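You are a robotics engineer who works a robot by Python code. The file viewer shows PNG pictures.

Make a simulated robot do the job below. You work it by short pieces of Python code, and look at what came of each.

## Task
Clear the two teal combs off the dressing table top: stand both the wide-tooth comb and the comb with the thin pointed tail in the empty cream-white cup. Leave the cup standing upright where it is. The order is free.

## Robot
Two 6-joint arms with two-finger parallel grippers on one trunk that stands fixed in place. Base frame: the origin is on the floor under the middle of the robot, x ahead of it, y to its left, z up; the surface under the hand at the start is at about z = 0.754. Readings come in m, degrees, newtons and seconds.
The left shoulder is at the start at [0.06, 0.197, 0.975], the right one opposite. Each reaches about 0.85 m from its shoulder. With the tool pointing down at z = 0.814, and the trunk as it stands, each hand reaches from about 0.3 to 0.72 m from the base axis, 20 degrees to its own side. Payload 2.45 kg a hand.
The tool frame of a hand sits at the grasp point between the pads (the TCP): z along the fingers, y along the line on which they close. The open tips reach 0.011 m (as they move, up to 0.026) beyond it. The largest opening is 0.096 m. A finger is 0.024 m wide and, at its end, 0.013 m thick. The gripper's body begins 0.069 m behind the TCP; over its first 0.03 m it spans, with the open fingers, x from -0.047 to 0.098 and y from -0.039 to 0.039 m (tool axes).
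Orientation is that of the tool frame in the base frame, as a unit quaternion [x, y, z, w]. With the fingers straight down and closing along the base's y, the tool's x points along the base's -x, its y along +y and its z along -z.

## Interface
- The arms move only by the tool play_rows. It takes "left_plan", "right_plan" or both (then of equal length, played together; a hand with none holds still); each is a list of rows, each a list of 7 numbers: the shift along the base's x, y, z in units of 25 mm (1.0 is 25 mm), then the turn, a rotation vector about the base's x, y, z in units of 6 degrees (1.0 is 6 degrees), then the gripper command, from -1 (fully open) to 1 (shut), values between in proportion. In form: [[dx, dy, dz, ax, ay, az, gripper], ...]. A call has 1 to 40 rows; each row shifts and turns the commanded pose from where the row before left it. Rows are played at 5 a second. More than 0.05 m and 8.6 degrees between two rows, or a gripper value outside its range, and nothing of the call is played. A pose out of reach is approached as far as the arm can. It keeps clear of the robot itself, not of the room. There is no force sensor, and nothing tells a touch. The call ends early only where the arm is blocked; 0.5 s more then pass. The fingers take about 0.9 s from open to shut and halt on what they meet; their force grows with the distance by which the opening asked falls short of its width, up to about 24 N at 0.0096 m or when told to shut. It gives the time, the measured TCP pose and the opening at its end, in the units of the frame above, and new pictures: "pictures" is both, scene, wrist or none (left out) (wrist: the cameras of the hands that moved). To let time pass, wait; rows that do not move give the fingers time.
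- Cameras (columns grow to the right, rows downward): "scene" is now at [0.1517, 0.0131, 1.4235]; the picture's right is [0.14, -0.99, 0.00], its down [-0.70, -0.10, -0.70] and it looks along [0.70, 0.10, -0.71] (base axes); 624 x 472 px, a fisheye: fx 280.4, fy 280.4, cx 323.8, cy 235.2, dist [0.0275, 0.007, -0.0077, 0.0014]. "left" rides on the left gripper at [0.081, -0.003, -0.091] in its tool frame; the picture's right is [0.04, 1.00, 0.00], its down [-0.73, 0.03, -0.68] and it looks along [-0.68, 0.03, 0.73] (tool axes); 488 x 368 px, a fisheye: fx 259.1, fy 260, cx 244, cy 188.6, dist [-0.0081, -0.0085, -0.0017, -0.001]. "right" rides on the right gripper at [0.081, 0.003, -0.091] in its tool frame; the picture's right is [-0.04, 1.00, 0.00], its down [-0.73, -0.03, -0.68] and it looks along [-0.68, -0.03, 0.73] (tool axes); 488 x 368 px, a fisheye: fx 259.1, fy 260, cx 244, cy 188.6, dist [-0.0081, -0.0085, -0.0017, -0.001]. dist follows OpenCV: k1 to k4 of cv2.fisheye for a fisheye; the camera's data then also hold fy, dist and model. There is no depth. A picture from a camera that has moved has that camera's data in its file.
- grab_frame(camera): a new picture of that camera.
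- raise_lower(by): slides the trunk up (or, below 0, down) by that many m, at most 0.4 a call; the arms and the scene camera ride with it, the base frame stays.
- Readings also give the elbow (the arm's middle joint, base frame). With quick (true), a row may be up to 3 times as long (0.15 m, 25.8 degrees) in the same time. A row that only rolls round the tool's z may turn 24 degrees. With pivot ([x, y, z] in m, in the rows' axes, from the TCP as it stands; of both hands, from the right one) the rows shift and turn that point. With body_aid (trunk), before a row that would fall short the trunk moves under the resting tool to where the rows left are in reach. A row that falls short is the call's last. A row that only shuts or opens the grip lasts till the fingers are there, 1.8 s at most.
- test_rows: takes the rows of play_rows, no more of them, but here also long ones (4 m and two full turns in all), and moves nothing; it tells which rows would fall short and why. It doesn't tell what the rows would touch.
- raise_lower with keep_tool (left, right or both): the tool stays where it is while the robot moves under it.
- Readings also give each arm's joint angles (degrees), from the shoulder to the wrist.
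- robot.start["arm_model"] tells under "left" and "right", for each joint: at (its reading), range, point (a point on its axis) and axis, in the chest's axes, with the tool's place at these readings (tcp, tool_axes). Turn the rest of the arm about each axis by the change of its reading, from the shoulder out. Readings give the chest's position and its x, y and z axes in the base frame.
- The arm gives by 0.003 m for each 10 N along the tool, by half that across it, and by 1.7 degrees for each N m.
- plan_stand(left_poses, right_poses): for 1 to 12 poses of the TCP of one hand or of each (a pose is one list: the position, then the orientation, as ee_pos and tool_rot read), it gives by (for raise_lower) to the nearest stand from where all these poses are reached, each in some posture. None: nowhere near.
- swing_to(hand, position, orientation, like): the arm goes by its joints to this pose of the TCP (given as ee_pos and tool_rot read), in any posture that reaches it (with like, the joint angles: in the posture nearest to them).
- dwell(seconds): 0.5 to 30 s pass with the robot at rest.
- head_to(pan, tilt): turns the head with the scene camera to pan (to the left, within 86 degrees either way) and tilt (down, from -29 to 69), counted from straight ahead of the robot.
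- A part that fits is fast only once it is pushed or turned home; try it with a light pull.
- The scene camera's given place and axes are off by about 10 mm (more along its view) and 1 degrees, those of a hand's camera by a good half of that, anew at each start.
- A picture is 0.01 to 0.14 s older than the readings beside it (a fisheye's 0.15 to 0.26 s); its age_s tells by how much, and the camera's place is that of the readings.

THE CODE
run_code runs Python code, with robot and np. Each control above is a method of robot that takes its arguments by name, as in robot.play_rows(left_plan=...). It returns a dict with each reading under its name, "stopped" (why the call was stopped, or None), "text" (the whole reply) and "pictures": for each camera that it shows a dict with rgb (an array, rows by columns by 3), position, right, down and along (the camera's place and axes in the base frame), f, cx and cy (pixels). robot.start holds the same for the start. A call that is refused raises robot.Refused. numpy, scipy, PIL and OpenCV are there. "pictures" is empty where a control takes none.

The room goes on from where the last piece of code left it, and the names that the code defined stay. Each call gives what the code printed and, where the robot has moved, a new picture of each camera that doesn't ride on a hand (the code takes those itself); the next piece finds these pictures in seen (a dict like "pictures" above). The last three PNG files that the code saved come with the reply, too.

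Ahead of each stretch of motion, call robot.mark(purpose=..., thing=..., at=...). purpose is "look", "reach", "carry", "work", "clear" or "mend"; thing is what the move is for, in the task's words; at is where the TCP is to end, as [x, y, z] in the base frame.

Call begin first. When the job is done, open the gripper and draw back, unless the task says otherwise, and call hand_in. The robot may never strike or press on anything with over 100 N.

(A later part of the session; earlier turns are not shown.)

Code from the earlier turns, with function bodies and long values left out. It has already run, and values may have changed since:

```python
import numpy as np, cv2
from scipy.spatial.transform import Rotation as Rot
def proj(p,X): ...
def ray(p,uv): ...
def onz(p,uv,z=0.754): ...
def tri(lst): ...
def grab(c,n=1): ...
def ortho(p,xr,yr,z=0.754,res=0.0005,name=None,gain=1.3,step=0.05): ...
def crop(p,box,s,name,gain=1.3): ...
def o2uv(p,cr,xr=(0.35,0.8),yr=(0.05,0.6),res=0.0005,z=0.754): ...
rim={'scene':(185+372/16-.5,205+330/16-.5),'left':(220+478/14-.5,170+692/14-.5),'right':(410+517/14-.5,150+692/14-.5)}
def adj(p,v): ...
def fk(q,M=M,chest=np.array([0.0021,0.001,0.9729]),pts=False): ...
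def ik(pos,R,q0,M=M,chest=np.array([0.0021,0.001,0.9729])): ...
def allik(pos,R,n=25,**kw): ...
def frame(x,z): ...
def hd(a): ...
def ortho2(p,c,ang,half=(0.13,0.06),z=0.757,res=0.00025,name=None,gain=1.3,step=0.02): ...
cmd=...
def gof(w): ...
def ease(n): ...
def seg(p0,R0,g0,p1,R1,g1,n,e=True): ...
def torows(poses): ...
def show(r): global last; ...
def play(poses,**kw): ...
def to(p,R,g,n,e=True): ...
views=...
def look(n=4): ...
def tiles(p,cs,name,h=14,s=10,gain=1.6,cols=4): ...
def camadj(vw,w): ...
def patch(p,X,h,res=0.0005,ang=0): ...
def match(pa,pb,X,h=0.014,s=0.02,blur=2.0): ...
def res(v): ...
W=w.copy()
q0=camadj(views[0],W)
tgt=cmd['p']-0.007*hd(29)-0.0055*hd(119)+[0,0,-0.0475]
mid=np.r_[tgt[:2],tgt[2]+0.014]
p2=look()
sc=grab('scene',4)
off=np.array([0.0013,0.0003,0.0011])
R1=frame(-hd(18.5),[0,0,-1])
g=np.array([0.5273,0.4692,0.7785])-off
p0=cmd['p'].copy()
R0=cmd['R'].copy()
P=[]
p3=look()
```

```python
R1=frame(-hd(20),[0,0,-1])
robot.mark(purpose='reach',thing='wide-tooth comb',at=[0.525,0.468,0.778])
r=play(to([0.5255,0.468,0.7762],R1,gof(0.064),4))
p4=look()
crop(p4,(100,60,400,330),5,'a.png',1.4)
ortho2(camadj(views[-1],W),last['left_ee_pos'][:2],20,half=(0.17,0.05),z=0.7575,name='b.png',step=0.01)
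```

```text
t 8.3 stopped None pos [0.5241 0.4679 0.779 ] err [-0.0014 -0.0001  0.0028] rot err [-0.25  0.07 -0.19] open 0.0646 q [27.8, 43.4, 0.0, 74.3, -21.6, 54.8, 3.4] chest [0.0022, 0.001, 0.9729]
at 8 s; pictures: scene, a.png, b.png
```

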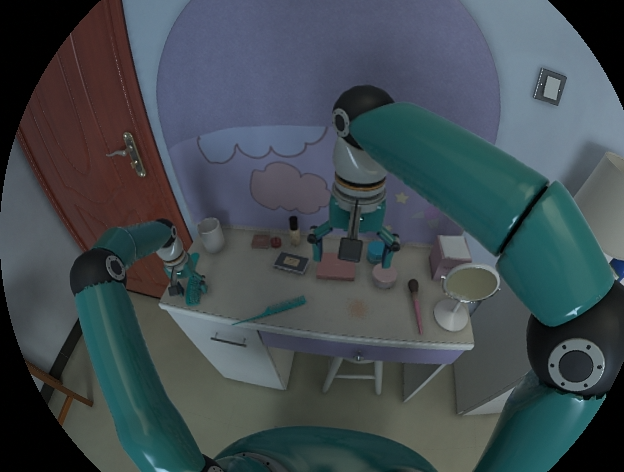

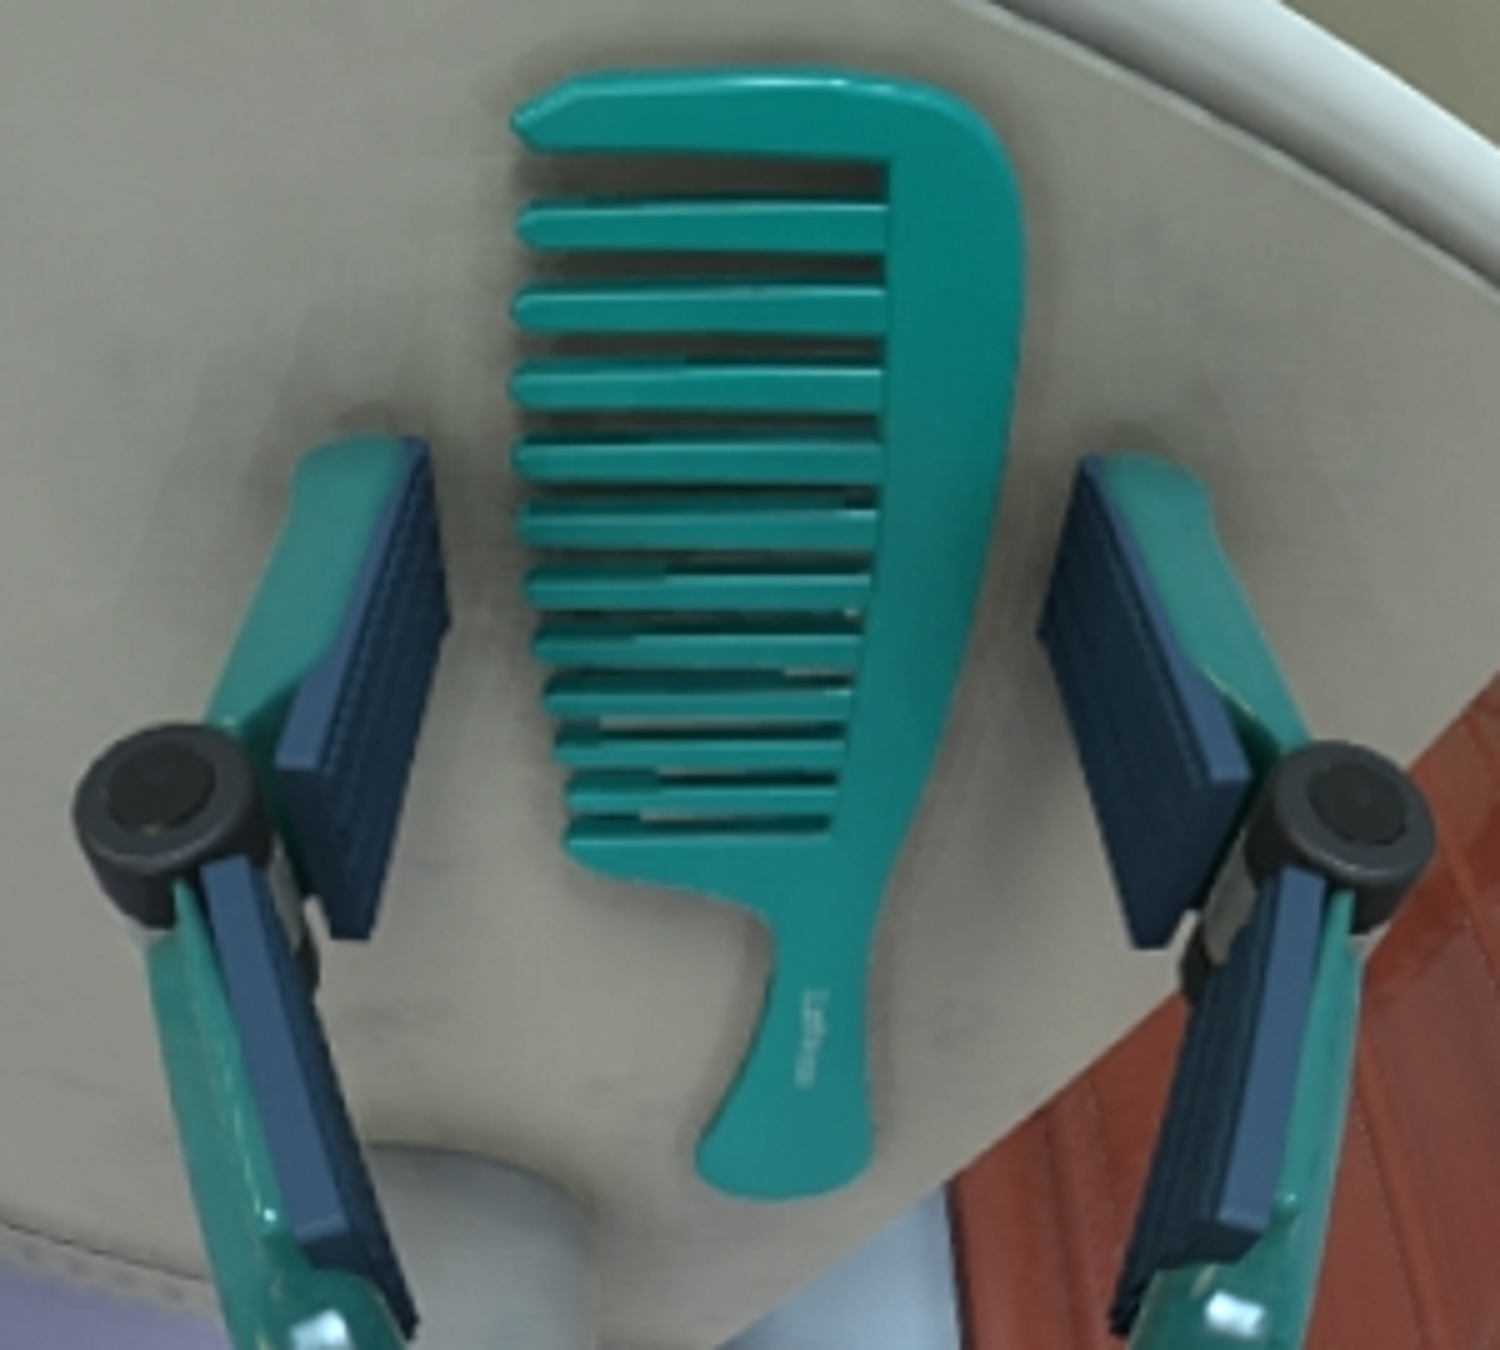

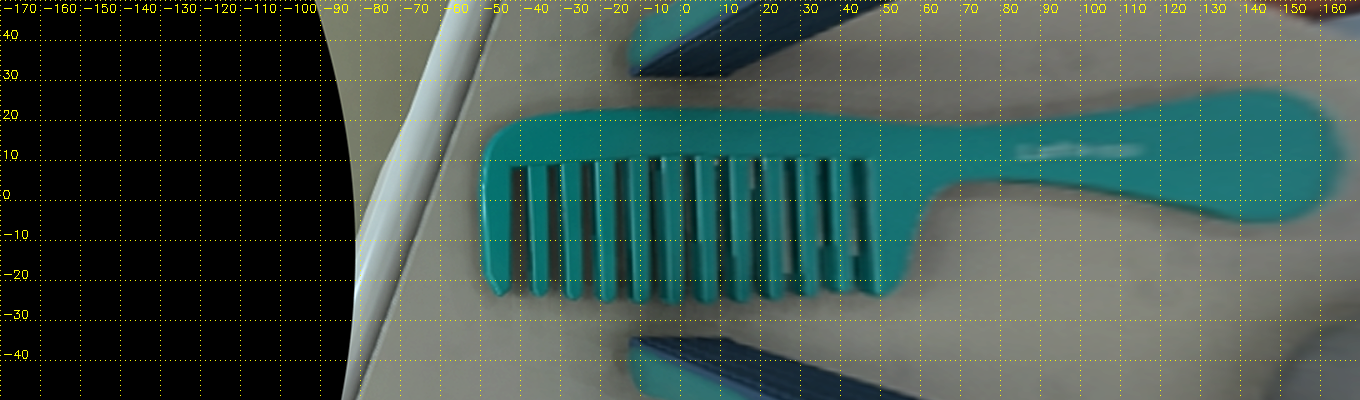

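```python
pz=cmd['p']+[0,0,-0.0007]
r=play([(pz,R1,gof(0.052)),(pz,R1,1.0)])
p5=look()
crop(p5,(100,60,400,330),5,'a.png',1.4)
```

```text
t 9.7 stopped None pos [0.5245 0.4682 0.779 ] err [-0.001   0.0002  0.0035] rot err [-0.02  0.11  0.04] open 0.0497 q [27.7, 43.5, 0.0, 74.2, -21.8, 54.8, 3.6] chest [0.002, 0.0009, 0.9729]
at 10 s; pictures: scene, a.png
```

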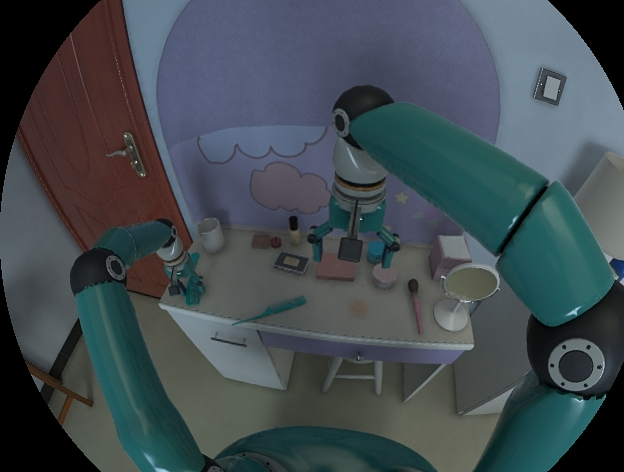

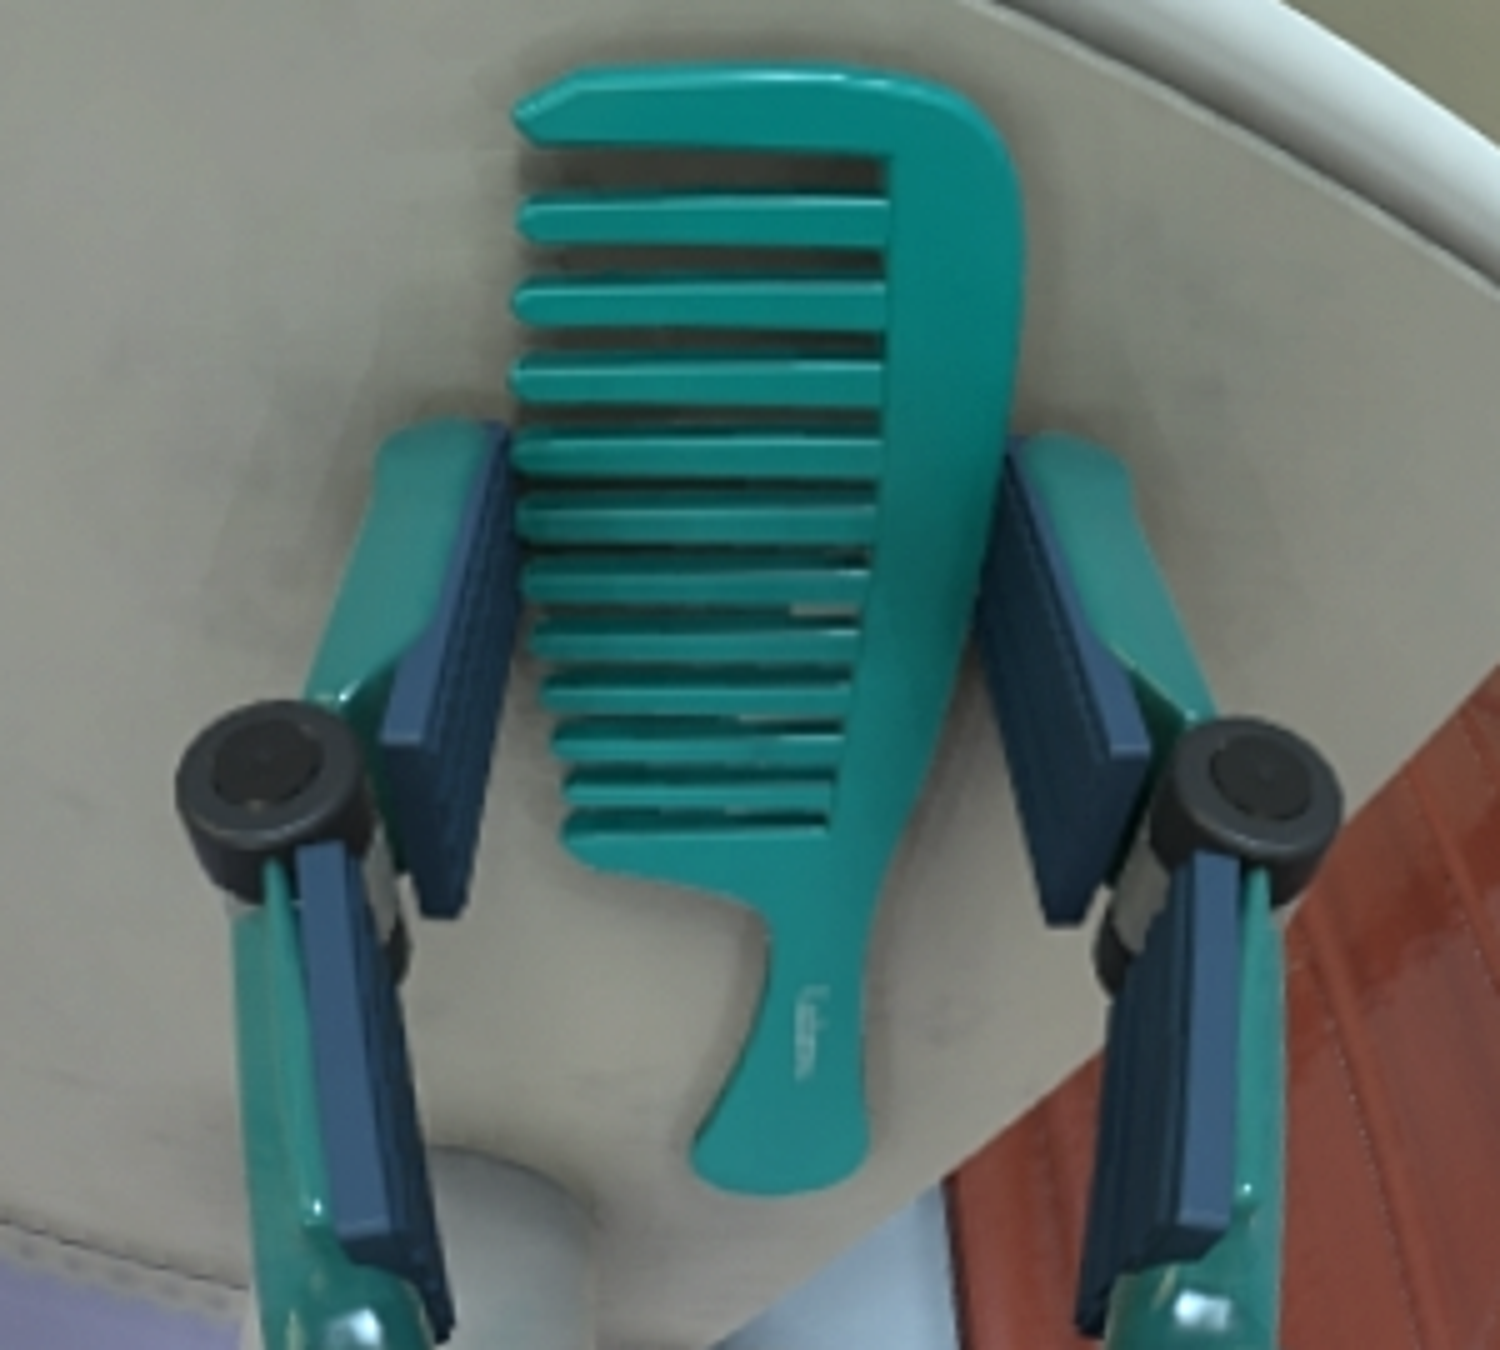

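```python
cup=np.array([0.714,0.473,0.851])
def Rins(yaw,pitch,roll=0):
    z=hd(yaw)*np.cos(np.radians(pitch))+np.array([0,0,-np.sin(np.radians(pitch))])
    return frame([0,0,1],z)@Rot.from_rotvec([0,0,np.radians(roll)]).as_matrix()
e1=np.array([-0.163,0.011,0.0225])   # handle end in tool frame
qnow=np.array(last['left_joint angles'])
for yaw in [45,55,60]:
    for nm,pit,E in [('above',6,cup+[0,0,0.03]),('in',23,np.r_[cup[:2],0.764]-0.016*hd(yaw))]:
        R=Rins(yaw,pit);p=E-R@e1
        print(yaw,nm,p,[o.round(0) for o in allik(p,R,n=12)])
```

```text
45 above [0.7024 0.477  1.0455] [array([  10.,   37.,    0.,   84., -134.,   52.,  -53.]), array([ 10.,  37.,   0.,  84.,  46., -52., 127.])]
45 in [0.7253 0.4999 0.9228] [array([  15.,   48.,    0.,   72., -117.,   39.,  -65.]), array([ 15.,  48.,   0.,  72.,  63., -39., 115.])]
55 above [0.7019 0.4749 1.0455] [array([   6.,   42.,    0.,   77., -123.,   61.,  -60.]), array([  6.,  42.,   0.,  77.,  57., -61., 120.])]
55 in [0.7205 0.5014 0.9228] [array([  12.,   52.,    0.,   66., -107.,   48.,  -70.]), array([ 12.,  52.,   0.,  66.,  73., -48., 110.])]
60 above [0.7018 0.4739 1.0455] [array([   5.,   45.,    0.,   72., -118.,   65.,  -64.]), array([  5.,  45.,   0.,  72.,  62., -65., 116.])]
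60 in [0.718  0.5019 0.9228] [array([  11.,   54.,    0.,   61., -103.,   53.,  -72.]), array([ 11.,  54.,   0.,  61.,  77., -53., 108.])]
at 10 s; pictures: none, as the robot has not moved
```

```python
robot.mark(purpose='carry',thing='wide-tooth comb',at=[0.702,0.475,1.045])
p0=cmd['p'].copy()
r=play([(p0+np.array(d),R1,1.0) for d in [(0,0,0.006),(0,-0.001,0.02),(0,-0.004,0.042),(0,-0.008,0.066)]])
p6=look()
crop(p6,(100,60,400,330),5,'a.png',1.4)
```

```text
t 11.0 stopped None pos [0.5264 0.4595 0.8422] err [ 0.0009 -0.0005  0.0007] rot err [-0.02  0.11  0.04] open 0.0497 q [24.8, 37.9, 0.0, 72.6, -20.6, 62.5, 3.6] chest [0.0023, 0.0012, 0.9729]
at 11 s; pictures: scene, a.png
```

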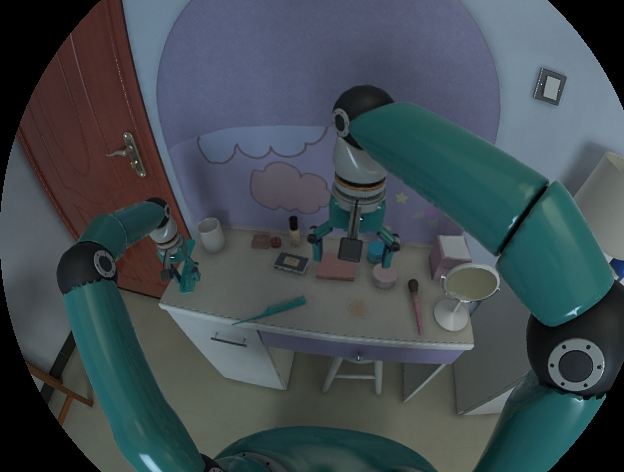

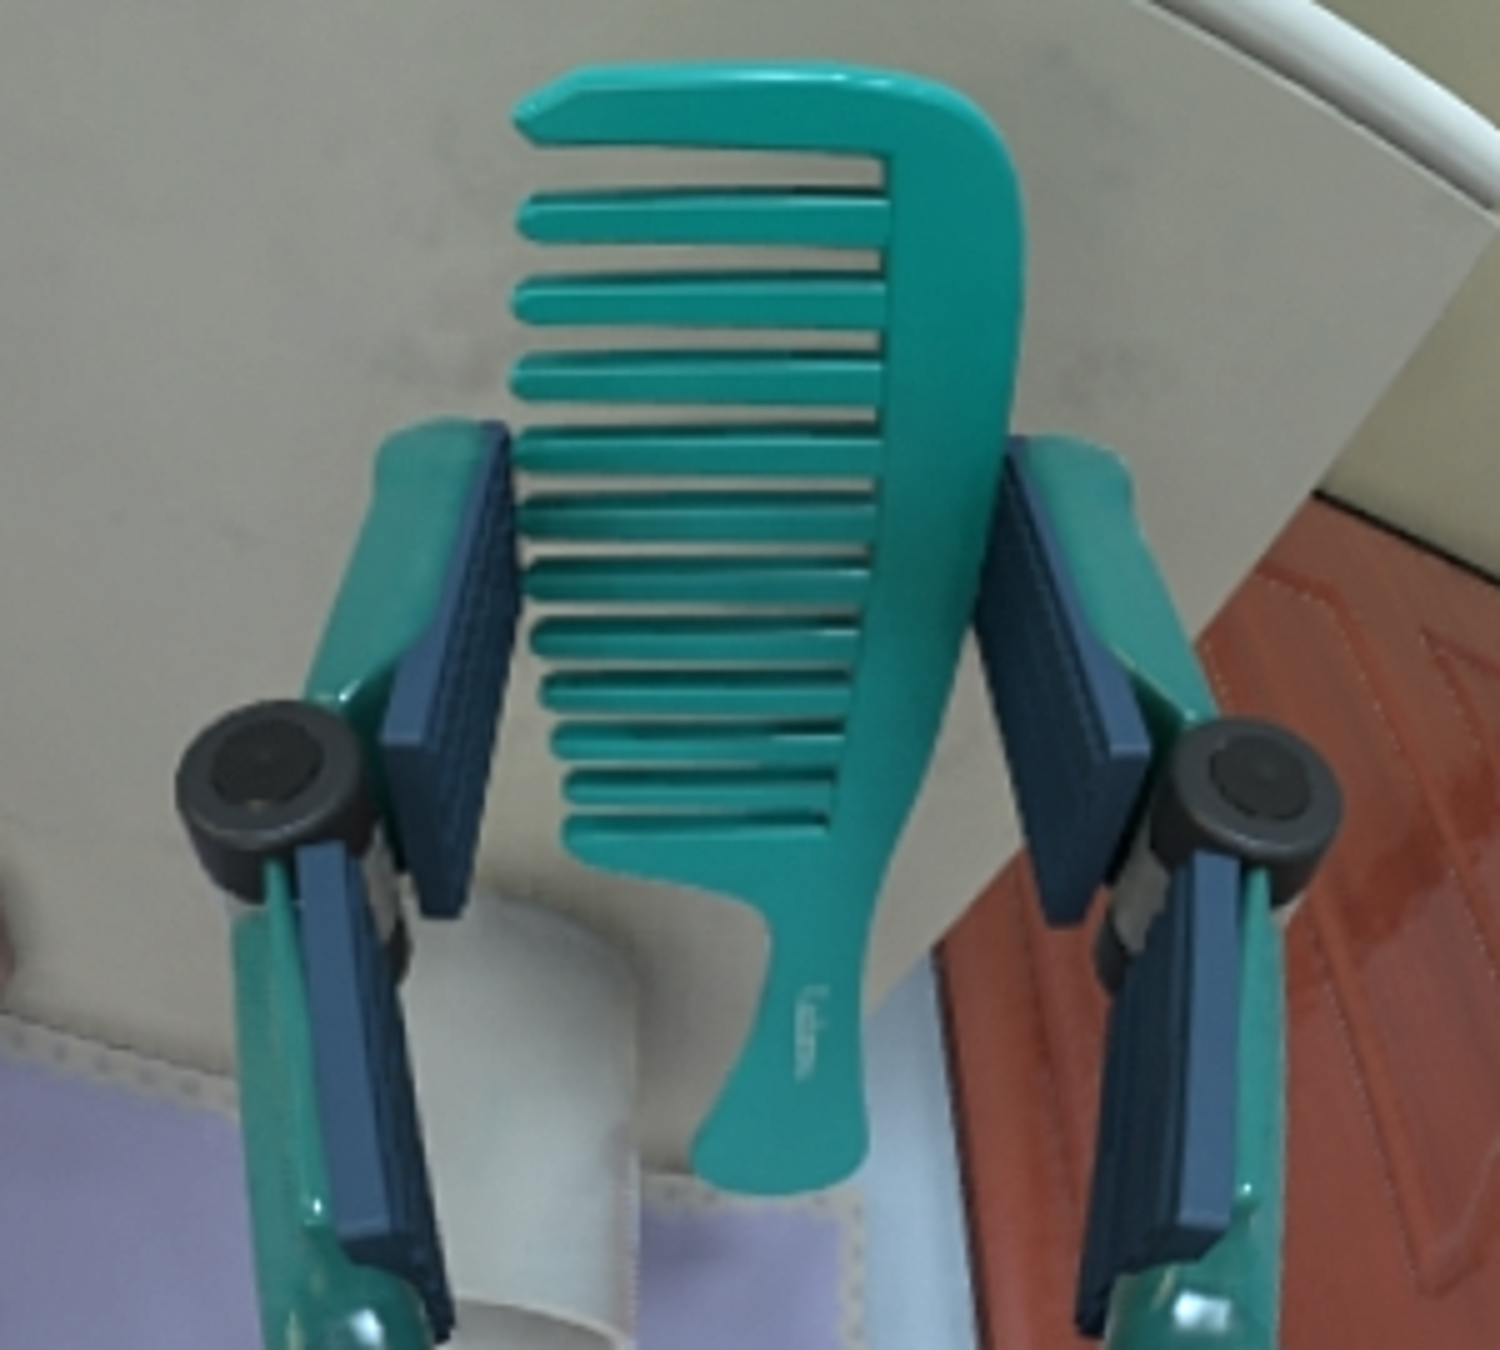

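```python
def dcup(X):
    r=np.hypot(*(X[:2]-cup[:2]))-0.038; h=X[2]-cup[2]
    return np.hypot(max(r,0),max(h,0))
def check(P,q,e,pr=True):
    for i,(p,R,g) in enumerate(P):
        q,err=ik(p,R,q); E=p+R@e
        if pr: print(i,p.round(3),'end',E.round(3),'dcup %.3f'%dcup(E),q.round(0),round(err,3))
    return q
Ra=Rins(55,8); pa=cup+[0,0,0.03]-Ra@e1
p0,R0=cmd['p'].copy(),cmd['R'].copy()
rv=Rot.from_matrix(Ra@R0.T).as_rotvec();print(np.degrees(np.linalg.norm(rv)),rv)
n=24;P=[]
for i,t in enumerate(np.arange(1,n+1)/n):
    ss=lambda x:np.clip(x,0,1)**2*(3-2*np.clip(x,0,1))
    u=np.clip((t-0.04)/0.96,0,1); u=0.5*u+0.5*ss(u)
    tz=1-(1-t)**2.2; tx=ss(u)
    p=p0+(pa-p0)*[tx,tx,tz]+np.array([0,-0.02*np.sin(np.pi*t),0])
    P.append((p,Rot.from_rotvec(rv*u).as_matrix()@R0,1.0))
check(P,last['left_joint angles'],e1)
rows=np.array(torows(P));print(np.linalg.norm(rows[:,:3],axis=1).max()*25,np.linalg.norm(rows[:,3:6],axis=1).max()*6)
print(robot.test_rows(left_plan=torows(P))['text'])
```

```text
153.765380421021 [ 1.4343  1.1005 -1.9834]
0 [0.526 0.457 0.86 ] end [0.675 0.523 0.837] dcup 0.026 [ 24.  36.   0.  73. -21.  64.   4.] 0.0
1 [0.526 0.455 0.877] end [0.678 0.514 0.853] dcup 0.017 [ 22.  36.   0.  71. -23.  68.   3.] 0.0
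2 [0.527 0.453 0.893] end [0.681 0.504 0.866] dcup 0.017 [ 20.  36.   0.  69. -26.  71.   2.] 0.0
3 [0.53  0.45  0.909] end [0.686 0.493 0.878] dcup 0.027 [ 18.  36.   0.  67. -29.  75.   0.] 0.0
4 [0.534 0.449 0.924] end [0.692 0.481 0.888] dcup 0.037 [ 15.  37.   0.  64. -33.  79.  -2.] 0.0
5 [0.539 0.447 0.937] end [0.698 0.468 0.896] dcup 0.045 [ 13.  38.   0.  61. -37.  83.  -6.] 0.0
6 [0.547 0.446 0.95 ] end [0.705 0.456 0.902] dcup 0.051 [ 11.  40.   0.  58. -41.  86. -10.] 0.0
7 [0.557 0.446 0.962] end [0.712 0.444 0.906] dcup 0.055 [  9.  42.   0.  54. -46.  89. -14.] 0.0
8 [0.568 0.446 0.973] end [0.719 0.433 0.908] dcup 0.057 [  7.  45.   0.  50. -51.  92. -20.] 0.0
9 [0.58  0.447 0.983] end [0.725 0.424 0.908] dcup 0.059 [  5.  47.   0.  47. -56.  93. -26.] 0.0
10 [0.594 0.448 0.993] end [0.732 0.416 0.907] dcup 0.060 [  4.  50.   0.  44. -62.  94. -32.] 0.0
11 [0.608 0.449 1.001] end [0.737 0.41  0.905] dcup 0.061 [  2.  52.   0.  41. -67.  93. -38.] 0.0
12 [0.623 0.451 1.009] end [0.741 0.407 0.902] dcup 0.061 [  2.  54.   0.  40. -72.  91. -44.] 0.0
13 [0.637 0.453 1.016] end [0.744 0.405 0.899] dcup 0.060 [  1.  54.   0.  41. -77.  89. -48.] 0.0
14 [0.651 0.455 1.022] end [0.745 0.406 0.896] dcup 0.057 [  1.  54.   0.  42. -81.  86. -52.] 0.0
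15 [0.664 0.458 1.027] end [0.745 0.41  0.892] dcup 0.053 [  1.  54.   0.  45. -86.  82. -55.] 0.0
16 [0.675 0.46  1.032] end [0.744 0.415 0.889] dcup 0.047 [  1.  53.   0.  49. -91.  79. -58.] 0.0
17 [0.684 0.463 1.036] end [0.741 0.421 0.887] dcup 0.041 [  1.  51.   0.  53. -95.  75. -60.] 0.0
18 [0.692 0.466 1.039] end [0.738 0.429 0.885] dcup 0.036 [   2.   50.    0.   58. -100.   72.  -61.] 0.0
19 [0.697 0.469 1.042] end [0.734 0.438 0.884] dcup 0.033 [   3.   48.    0.   62. -104.   69.  -62.] 0.0
20 [0.701 0.472 1.043] end [0.729 0.447 0.883] dcup 0.032 [   4.   46.    0.   66. -109.   66.  -63.] 0.0
21 [0.704 0.474 1.045] end [0.724 0.456 0.882] dcup 0.031 [   5.   45.    0.   69. -113.   63.  -63.] 0.0
22 [0.705 0.477 1.045] end [0.719 0.465 0.881] dcup 0.030 [   6.   43.    0.   72. -117.   60.  -63.] 0.0
23 [0.705 0.48  1.046] end [0.714 0.473 0.881] dcup 0.030 [   7.   42.    0.   74. -120.   58.  -63.] 0.0
18.423718450962646 8.339147659777883
every row is in reach
at 11 s; pictures: scene
```

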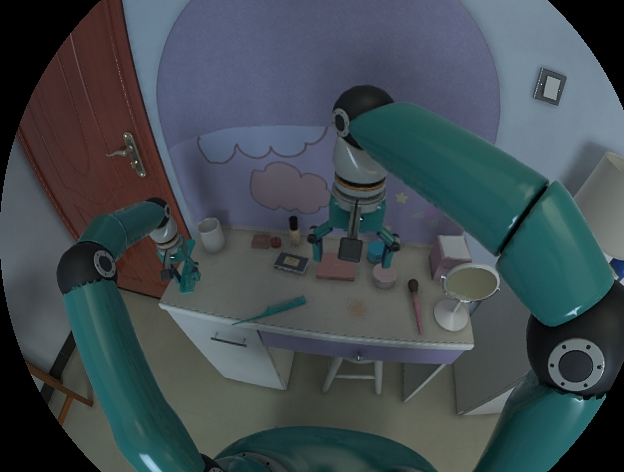

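```python
n=26;P=[]
for i,t in enumerate(np.arange(1,n+1)/n):
    u=np.clip((t-0.09)/0.91,0,1); u=0.5*u+0.5*ss(u)
    tz=1-(1-t)**2.8; tx=ss(u)
    p=p0+(pa-p0)*[tx,tx,tz]+np.array([-0.012*np.sin(np.pi*t**0.6),-0.015*np.sin(np.pi*t),0])
    P.append((p,Rot.from_rotvec(rv*u).as_matrix()@R0,1.0))
d=[min(dcup(p+R@(e1+[0.016,s_,0])) for s_ in(-.017,0,.017)) for p,R,g in P];print(np.round(d,3))
rows=np.array(torows(P));print(np.linalg.norm(rows[:,3:6],axis=1).max()*6)
t=robot.test_rows(left_plan=torows(P))['text'];print(t)
assert 'every row' in t and min(d[2:])>0.025
r=play(P)
p7=look()
crop(p7,(0,0,488,368),3,'a.png',1.3)
sc=grab('scene',4)
crop(sc,(150,130,320,290),7,'b.png',1.6)
```

```text
[0.023 0.026 0.034 0.044 0.054 0.063 0.07  0.076 0.079 0.081 0.082 0.081 0.079 0.076 0.072 0.068 0.063 0.058 0.054 0.05  0.048 0.047 0.046 0.046
 0.046 0.046]
8.11700409228104
every row is in reach
t 16.7 stopped None pos [0.7052 0.4796 1.0461] err [-0.     -0.      0.0006] rot err [-0.03  0.29 -0.32] open 0.0497 q [6.7, 41.8, 0.0, 74.2, -119.7, 57.9, -63.8] chest [0.0023, 0.001, 0.9729]
at 17 s; pictures: scene, a.png, b.png
```

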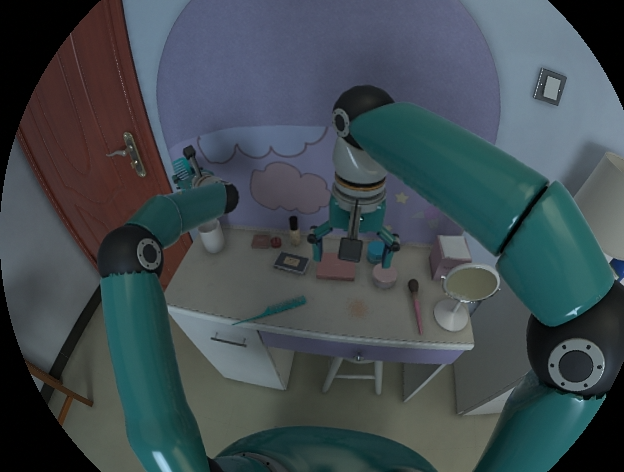

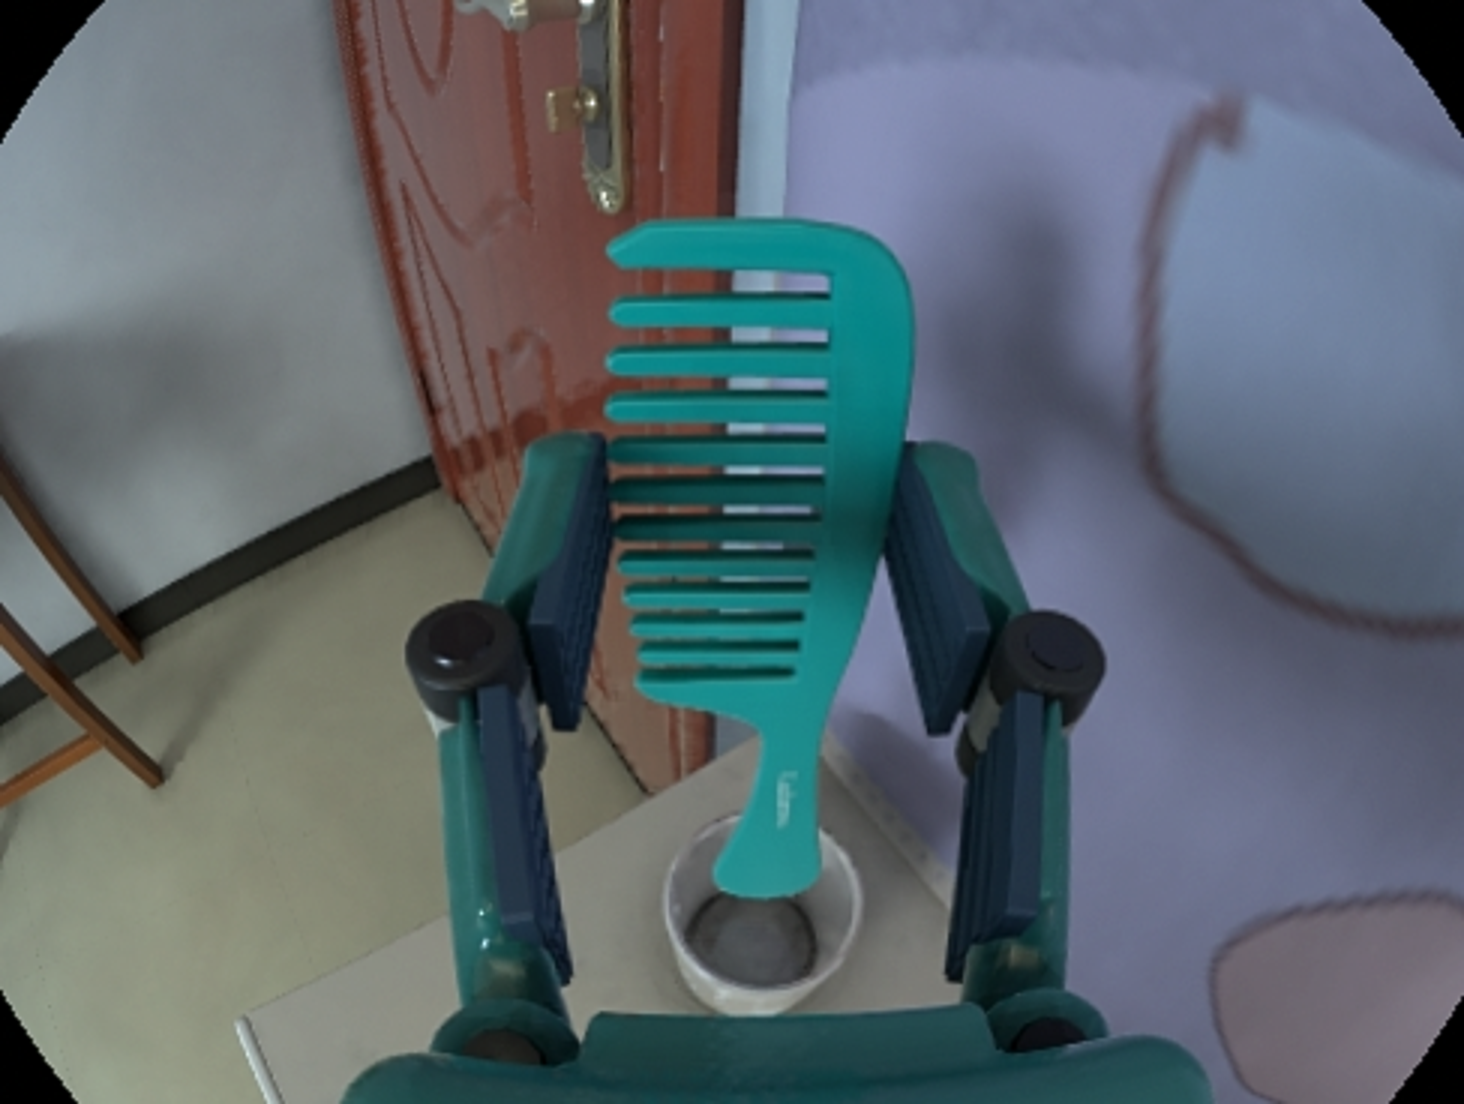

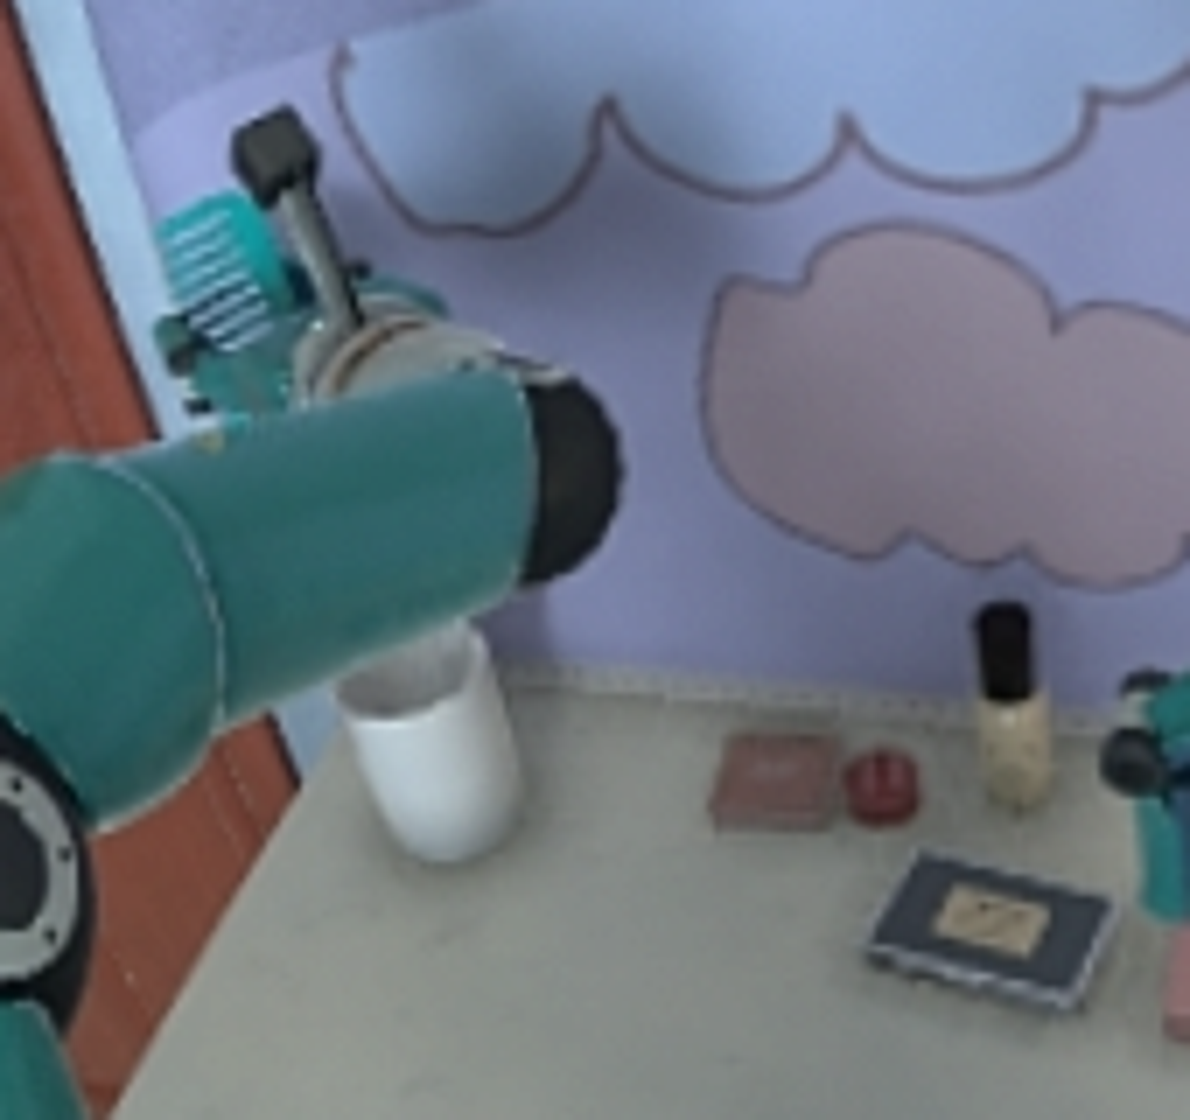

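```python
q7=camadj(views[-1],W)
crop(p7,(210,255,300,345),12,'a.png',1.4)
def circ(p,c,r,n=72):
    a=np.linspace(0,2*np.pi,n,endpoint=False);return proj(p,np.array(c)+r*np.c_[np.cos(a),np.sin(a),0*a])
ortho(q7,(0.64,0.83),(0.38,0.58),z=0.851,name='b.png',res=0.0002,step=0.01)
ortho(q7,(0.64,0.83),(0.38,0.58),z=0.759,name='c.png',res=0.0002,step=0.01)
print(tri([(q0,rim['left']),(q7,(763/3-.5,901/3-.5))]))
```

```text
(array([0.7204, 0.4735, 0.8448]), [array([0.7, 0.1]), array([0.6, 1. ])])
at 17 s; pictures: a.png, b.png, c.png
```

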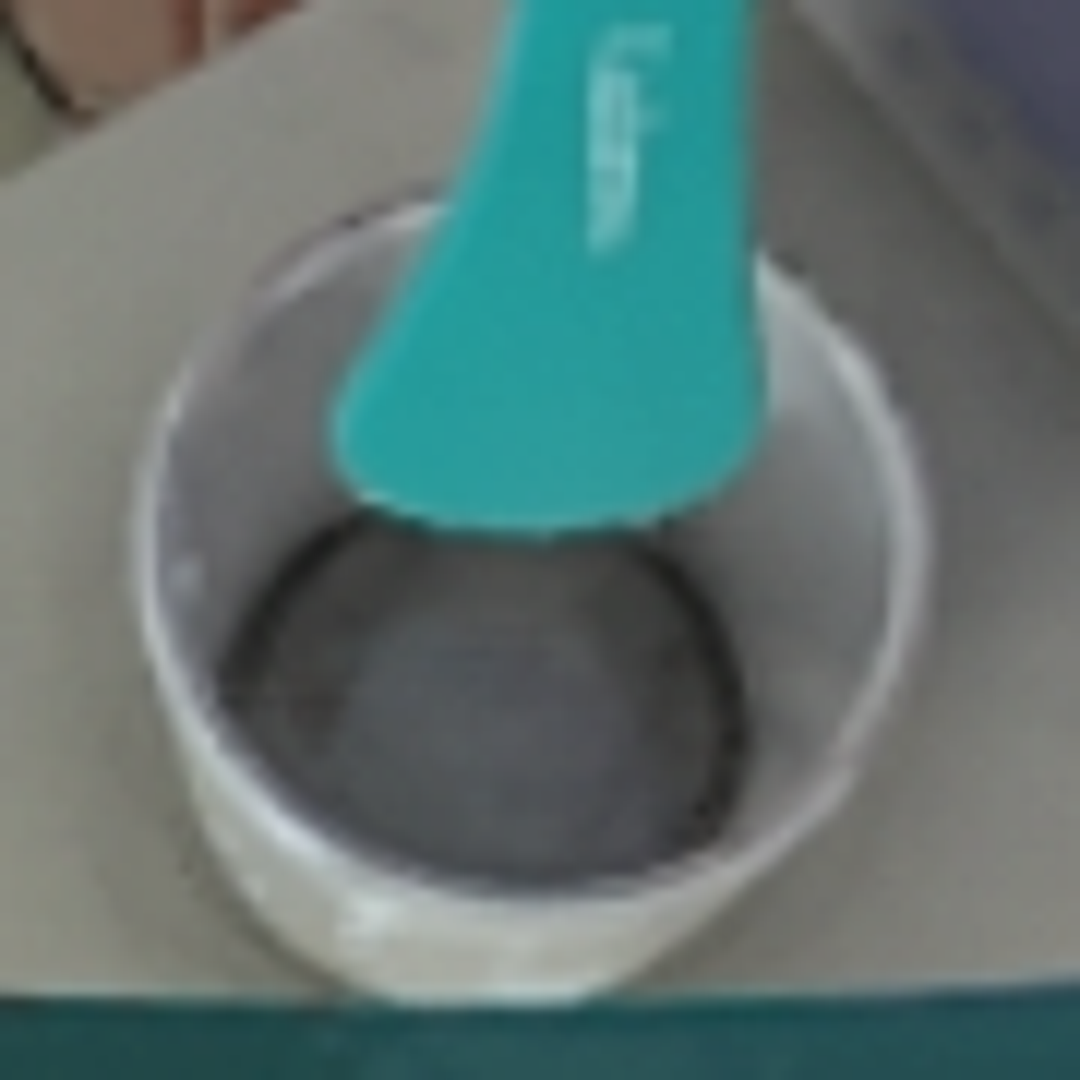

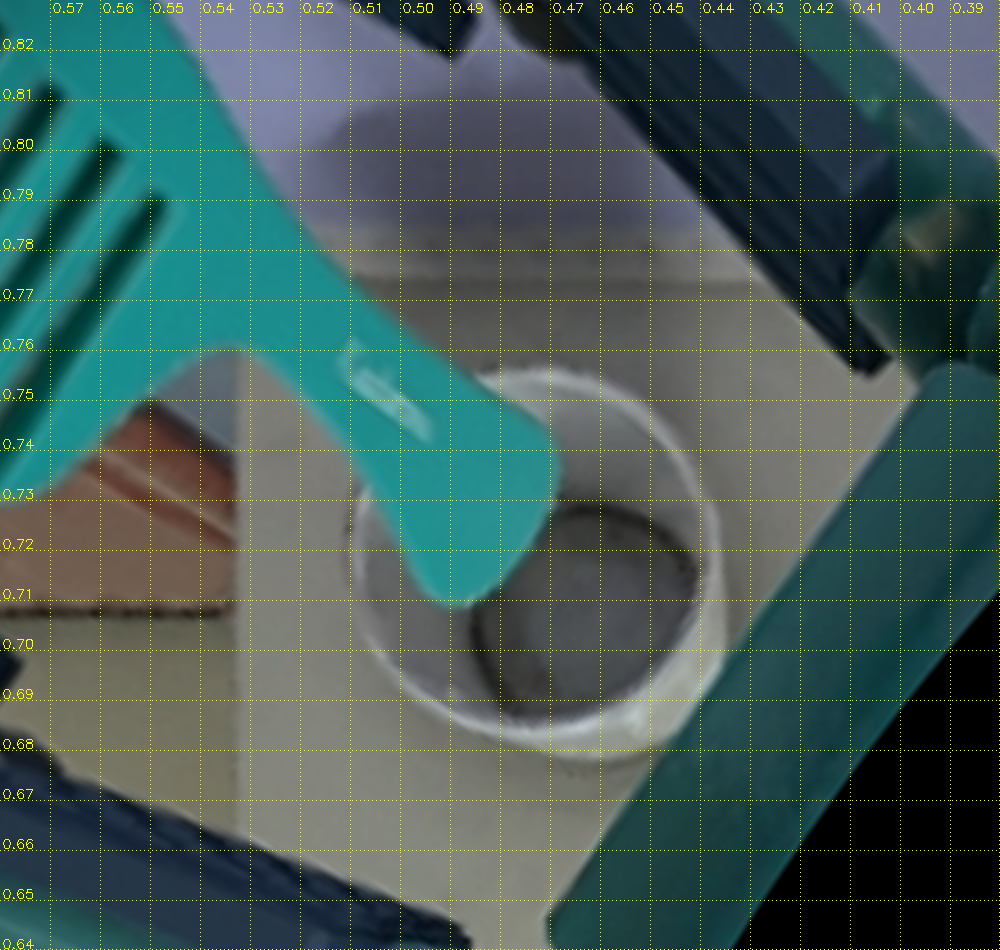

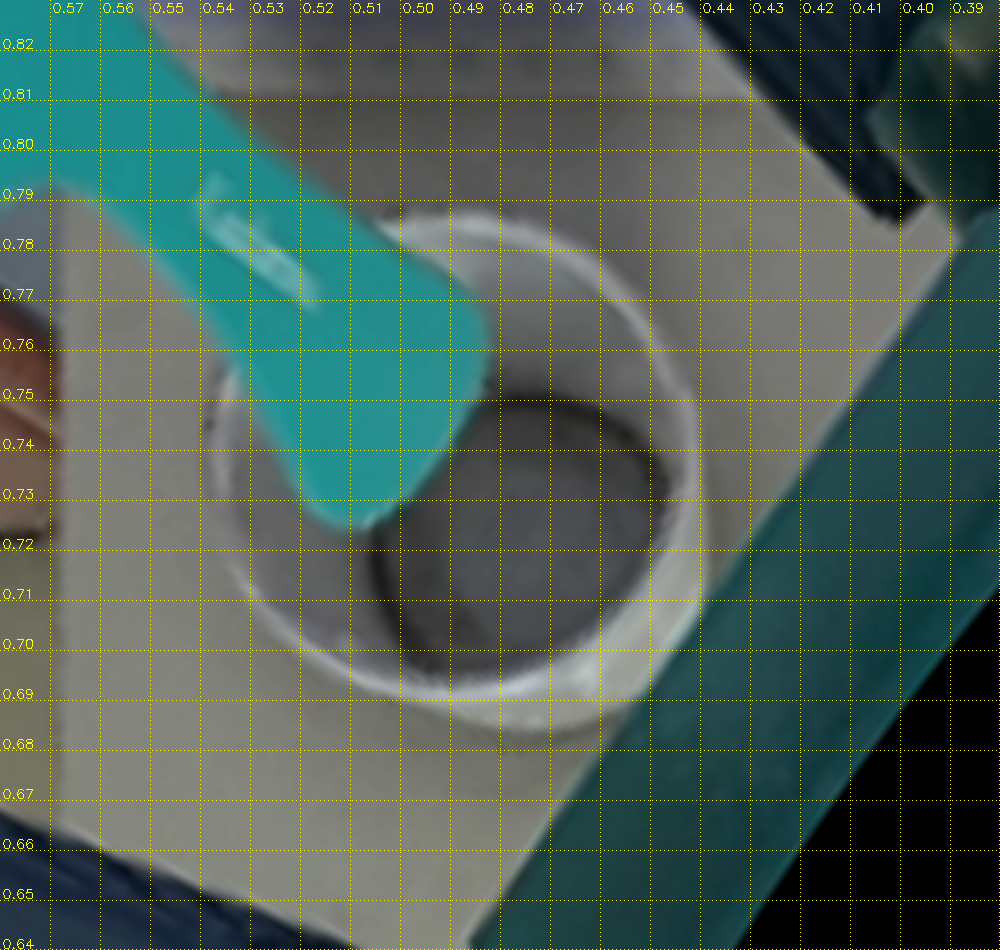

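```python
cup=np.array([0.7205,0.474,0.845])
E0=cmd['p']+cmd['R']@e1
n=11;P=[]
for t in ease(n):
    z=E0[2]+(0.765-E0[2])*t
    c=E0[:2]+(cup[:2]-E0[:2])*min(1,t*4)
    u=np.clip((t-0.15)/0.85,0,1)
    E=np.r_[c,z]-0.021*u*hd(55); pit=8+22*t**1.3; R=Rins(55,pit)
    P.append((E-R@e1,R,1.0))
    print(E.round(3),round(pit),'offset at rim %.3f'%(-0.021*u+(0.845-z)*np.tan(np.radians(pit))))
t=robot.test_rows(left_plan=torows(P))['text'];print(t);assert 'every row' in t
robot.mark(purpose='carry',thing='wide-tooth comb',at=[float(x) for x in P[-1][0].round(3)])
r=play(P)
p8=look()
crop(p8,(100,60,400,368),4,'a.png',1.4)
sc=grab('scene',4)
crop(sc,(150,150,320,290),7,'b.png',1.6)
```

```text
[0.715 0.473 0.874] 9 offset at rim -0.004
[0.717 0.474 0.865] 10 offset at rim -0.003
[0.719 0.472 0.855] 11 offset at rim -0.004
[0.718 0.47  0.842] 13 offset at rim -0.004
[0.716 0.468 0.83 ] 16 offset at rim -0.003
[0.715 0.466 0.816] 18 offset at rim -0.001
[0.713 0.464 0.804] 21 offset at rim 0.003
[0.712 0.461 0.791] 24 offset at rim 0.008
[0.71  0.46  0.781] 26 offset at rim 0.014
[0.709 0.458 0.772] 28 offset at rim 0.020
[0.708 0.457 0.765] 30 offset at rim 0.025
every row is in reach
t 19.5 stopped None pos [0.7338 0.51   0.9193] err [-0.0012 -0.0039  0.0019] rot err [-0.02 -0.13 -0.34] open 0.0497 q [12.9, 55.2, 0.0, 52.7, -89.2, 44.7, -89.4] chest [0.0025, 0.001, 0.9729]
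at 19 s; pictures: scene, a.png, b.png
```

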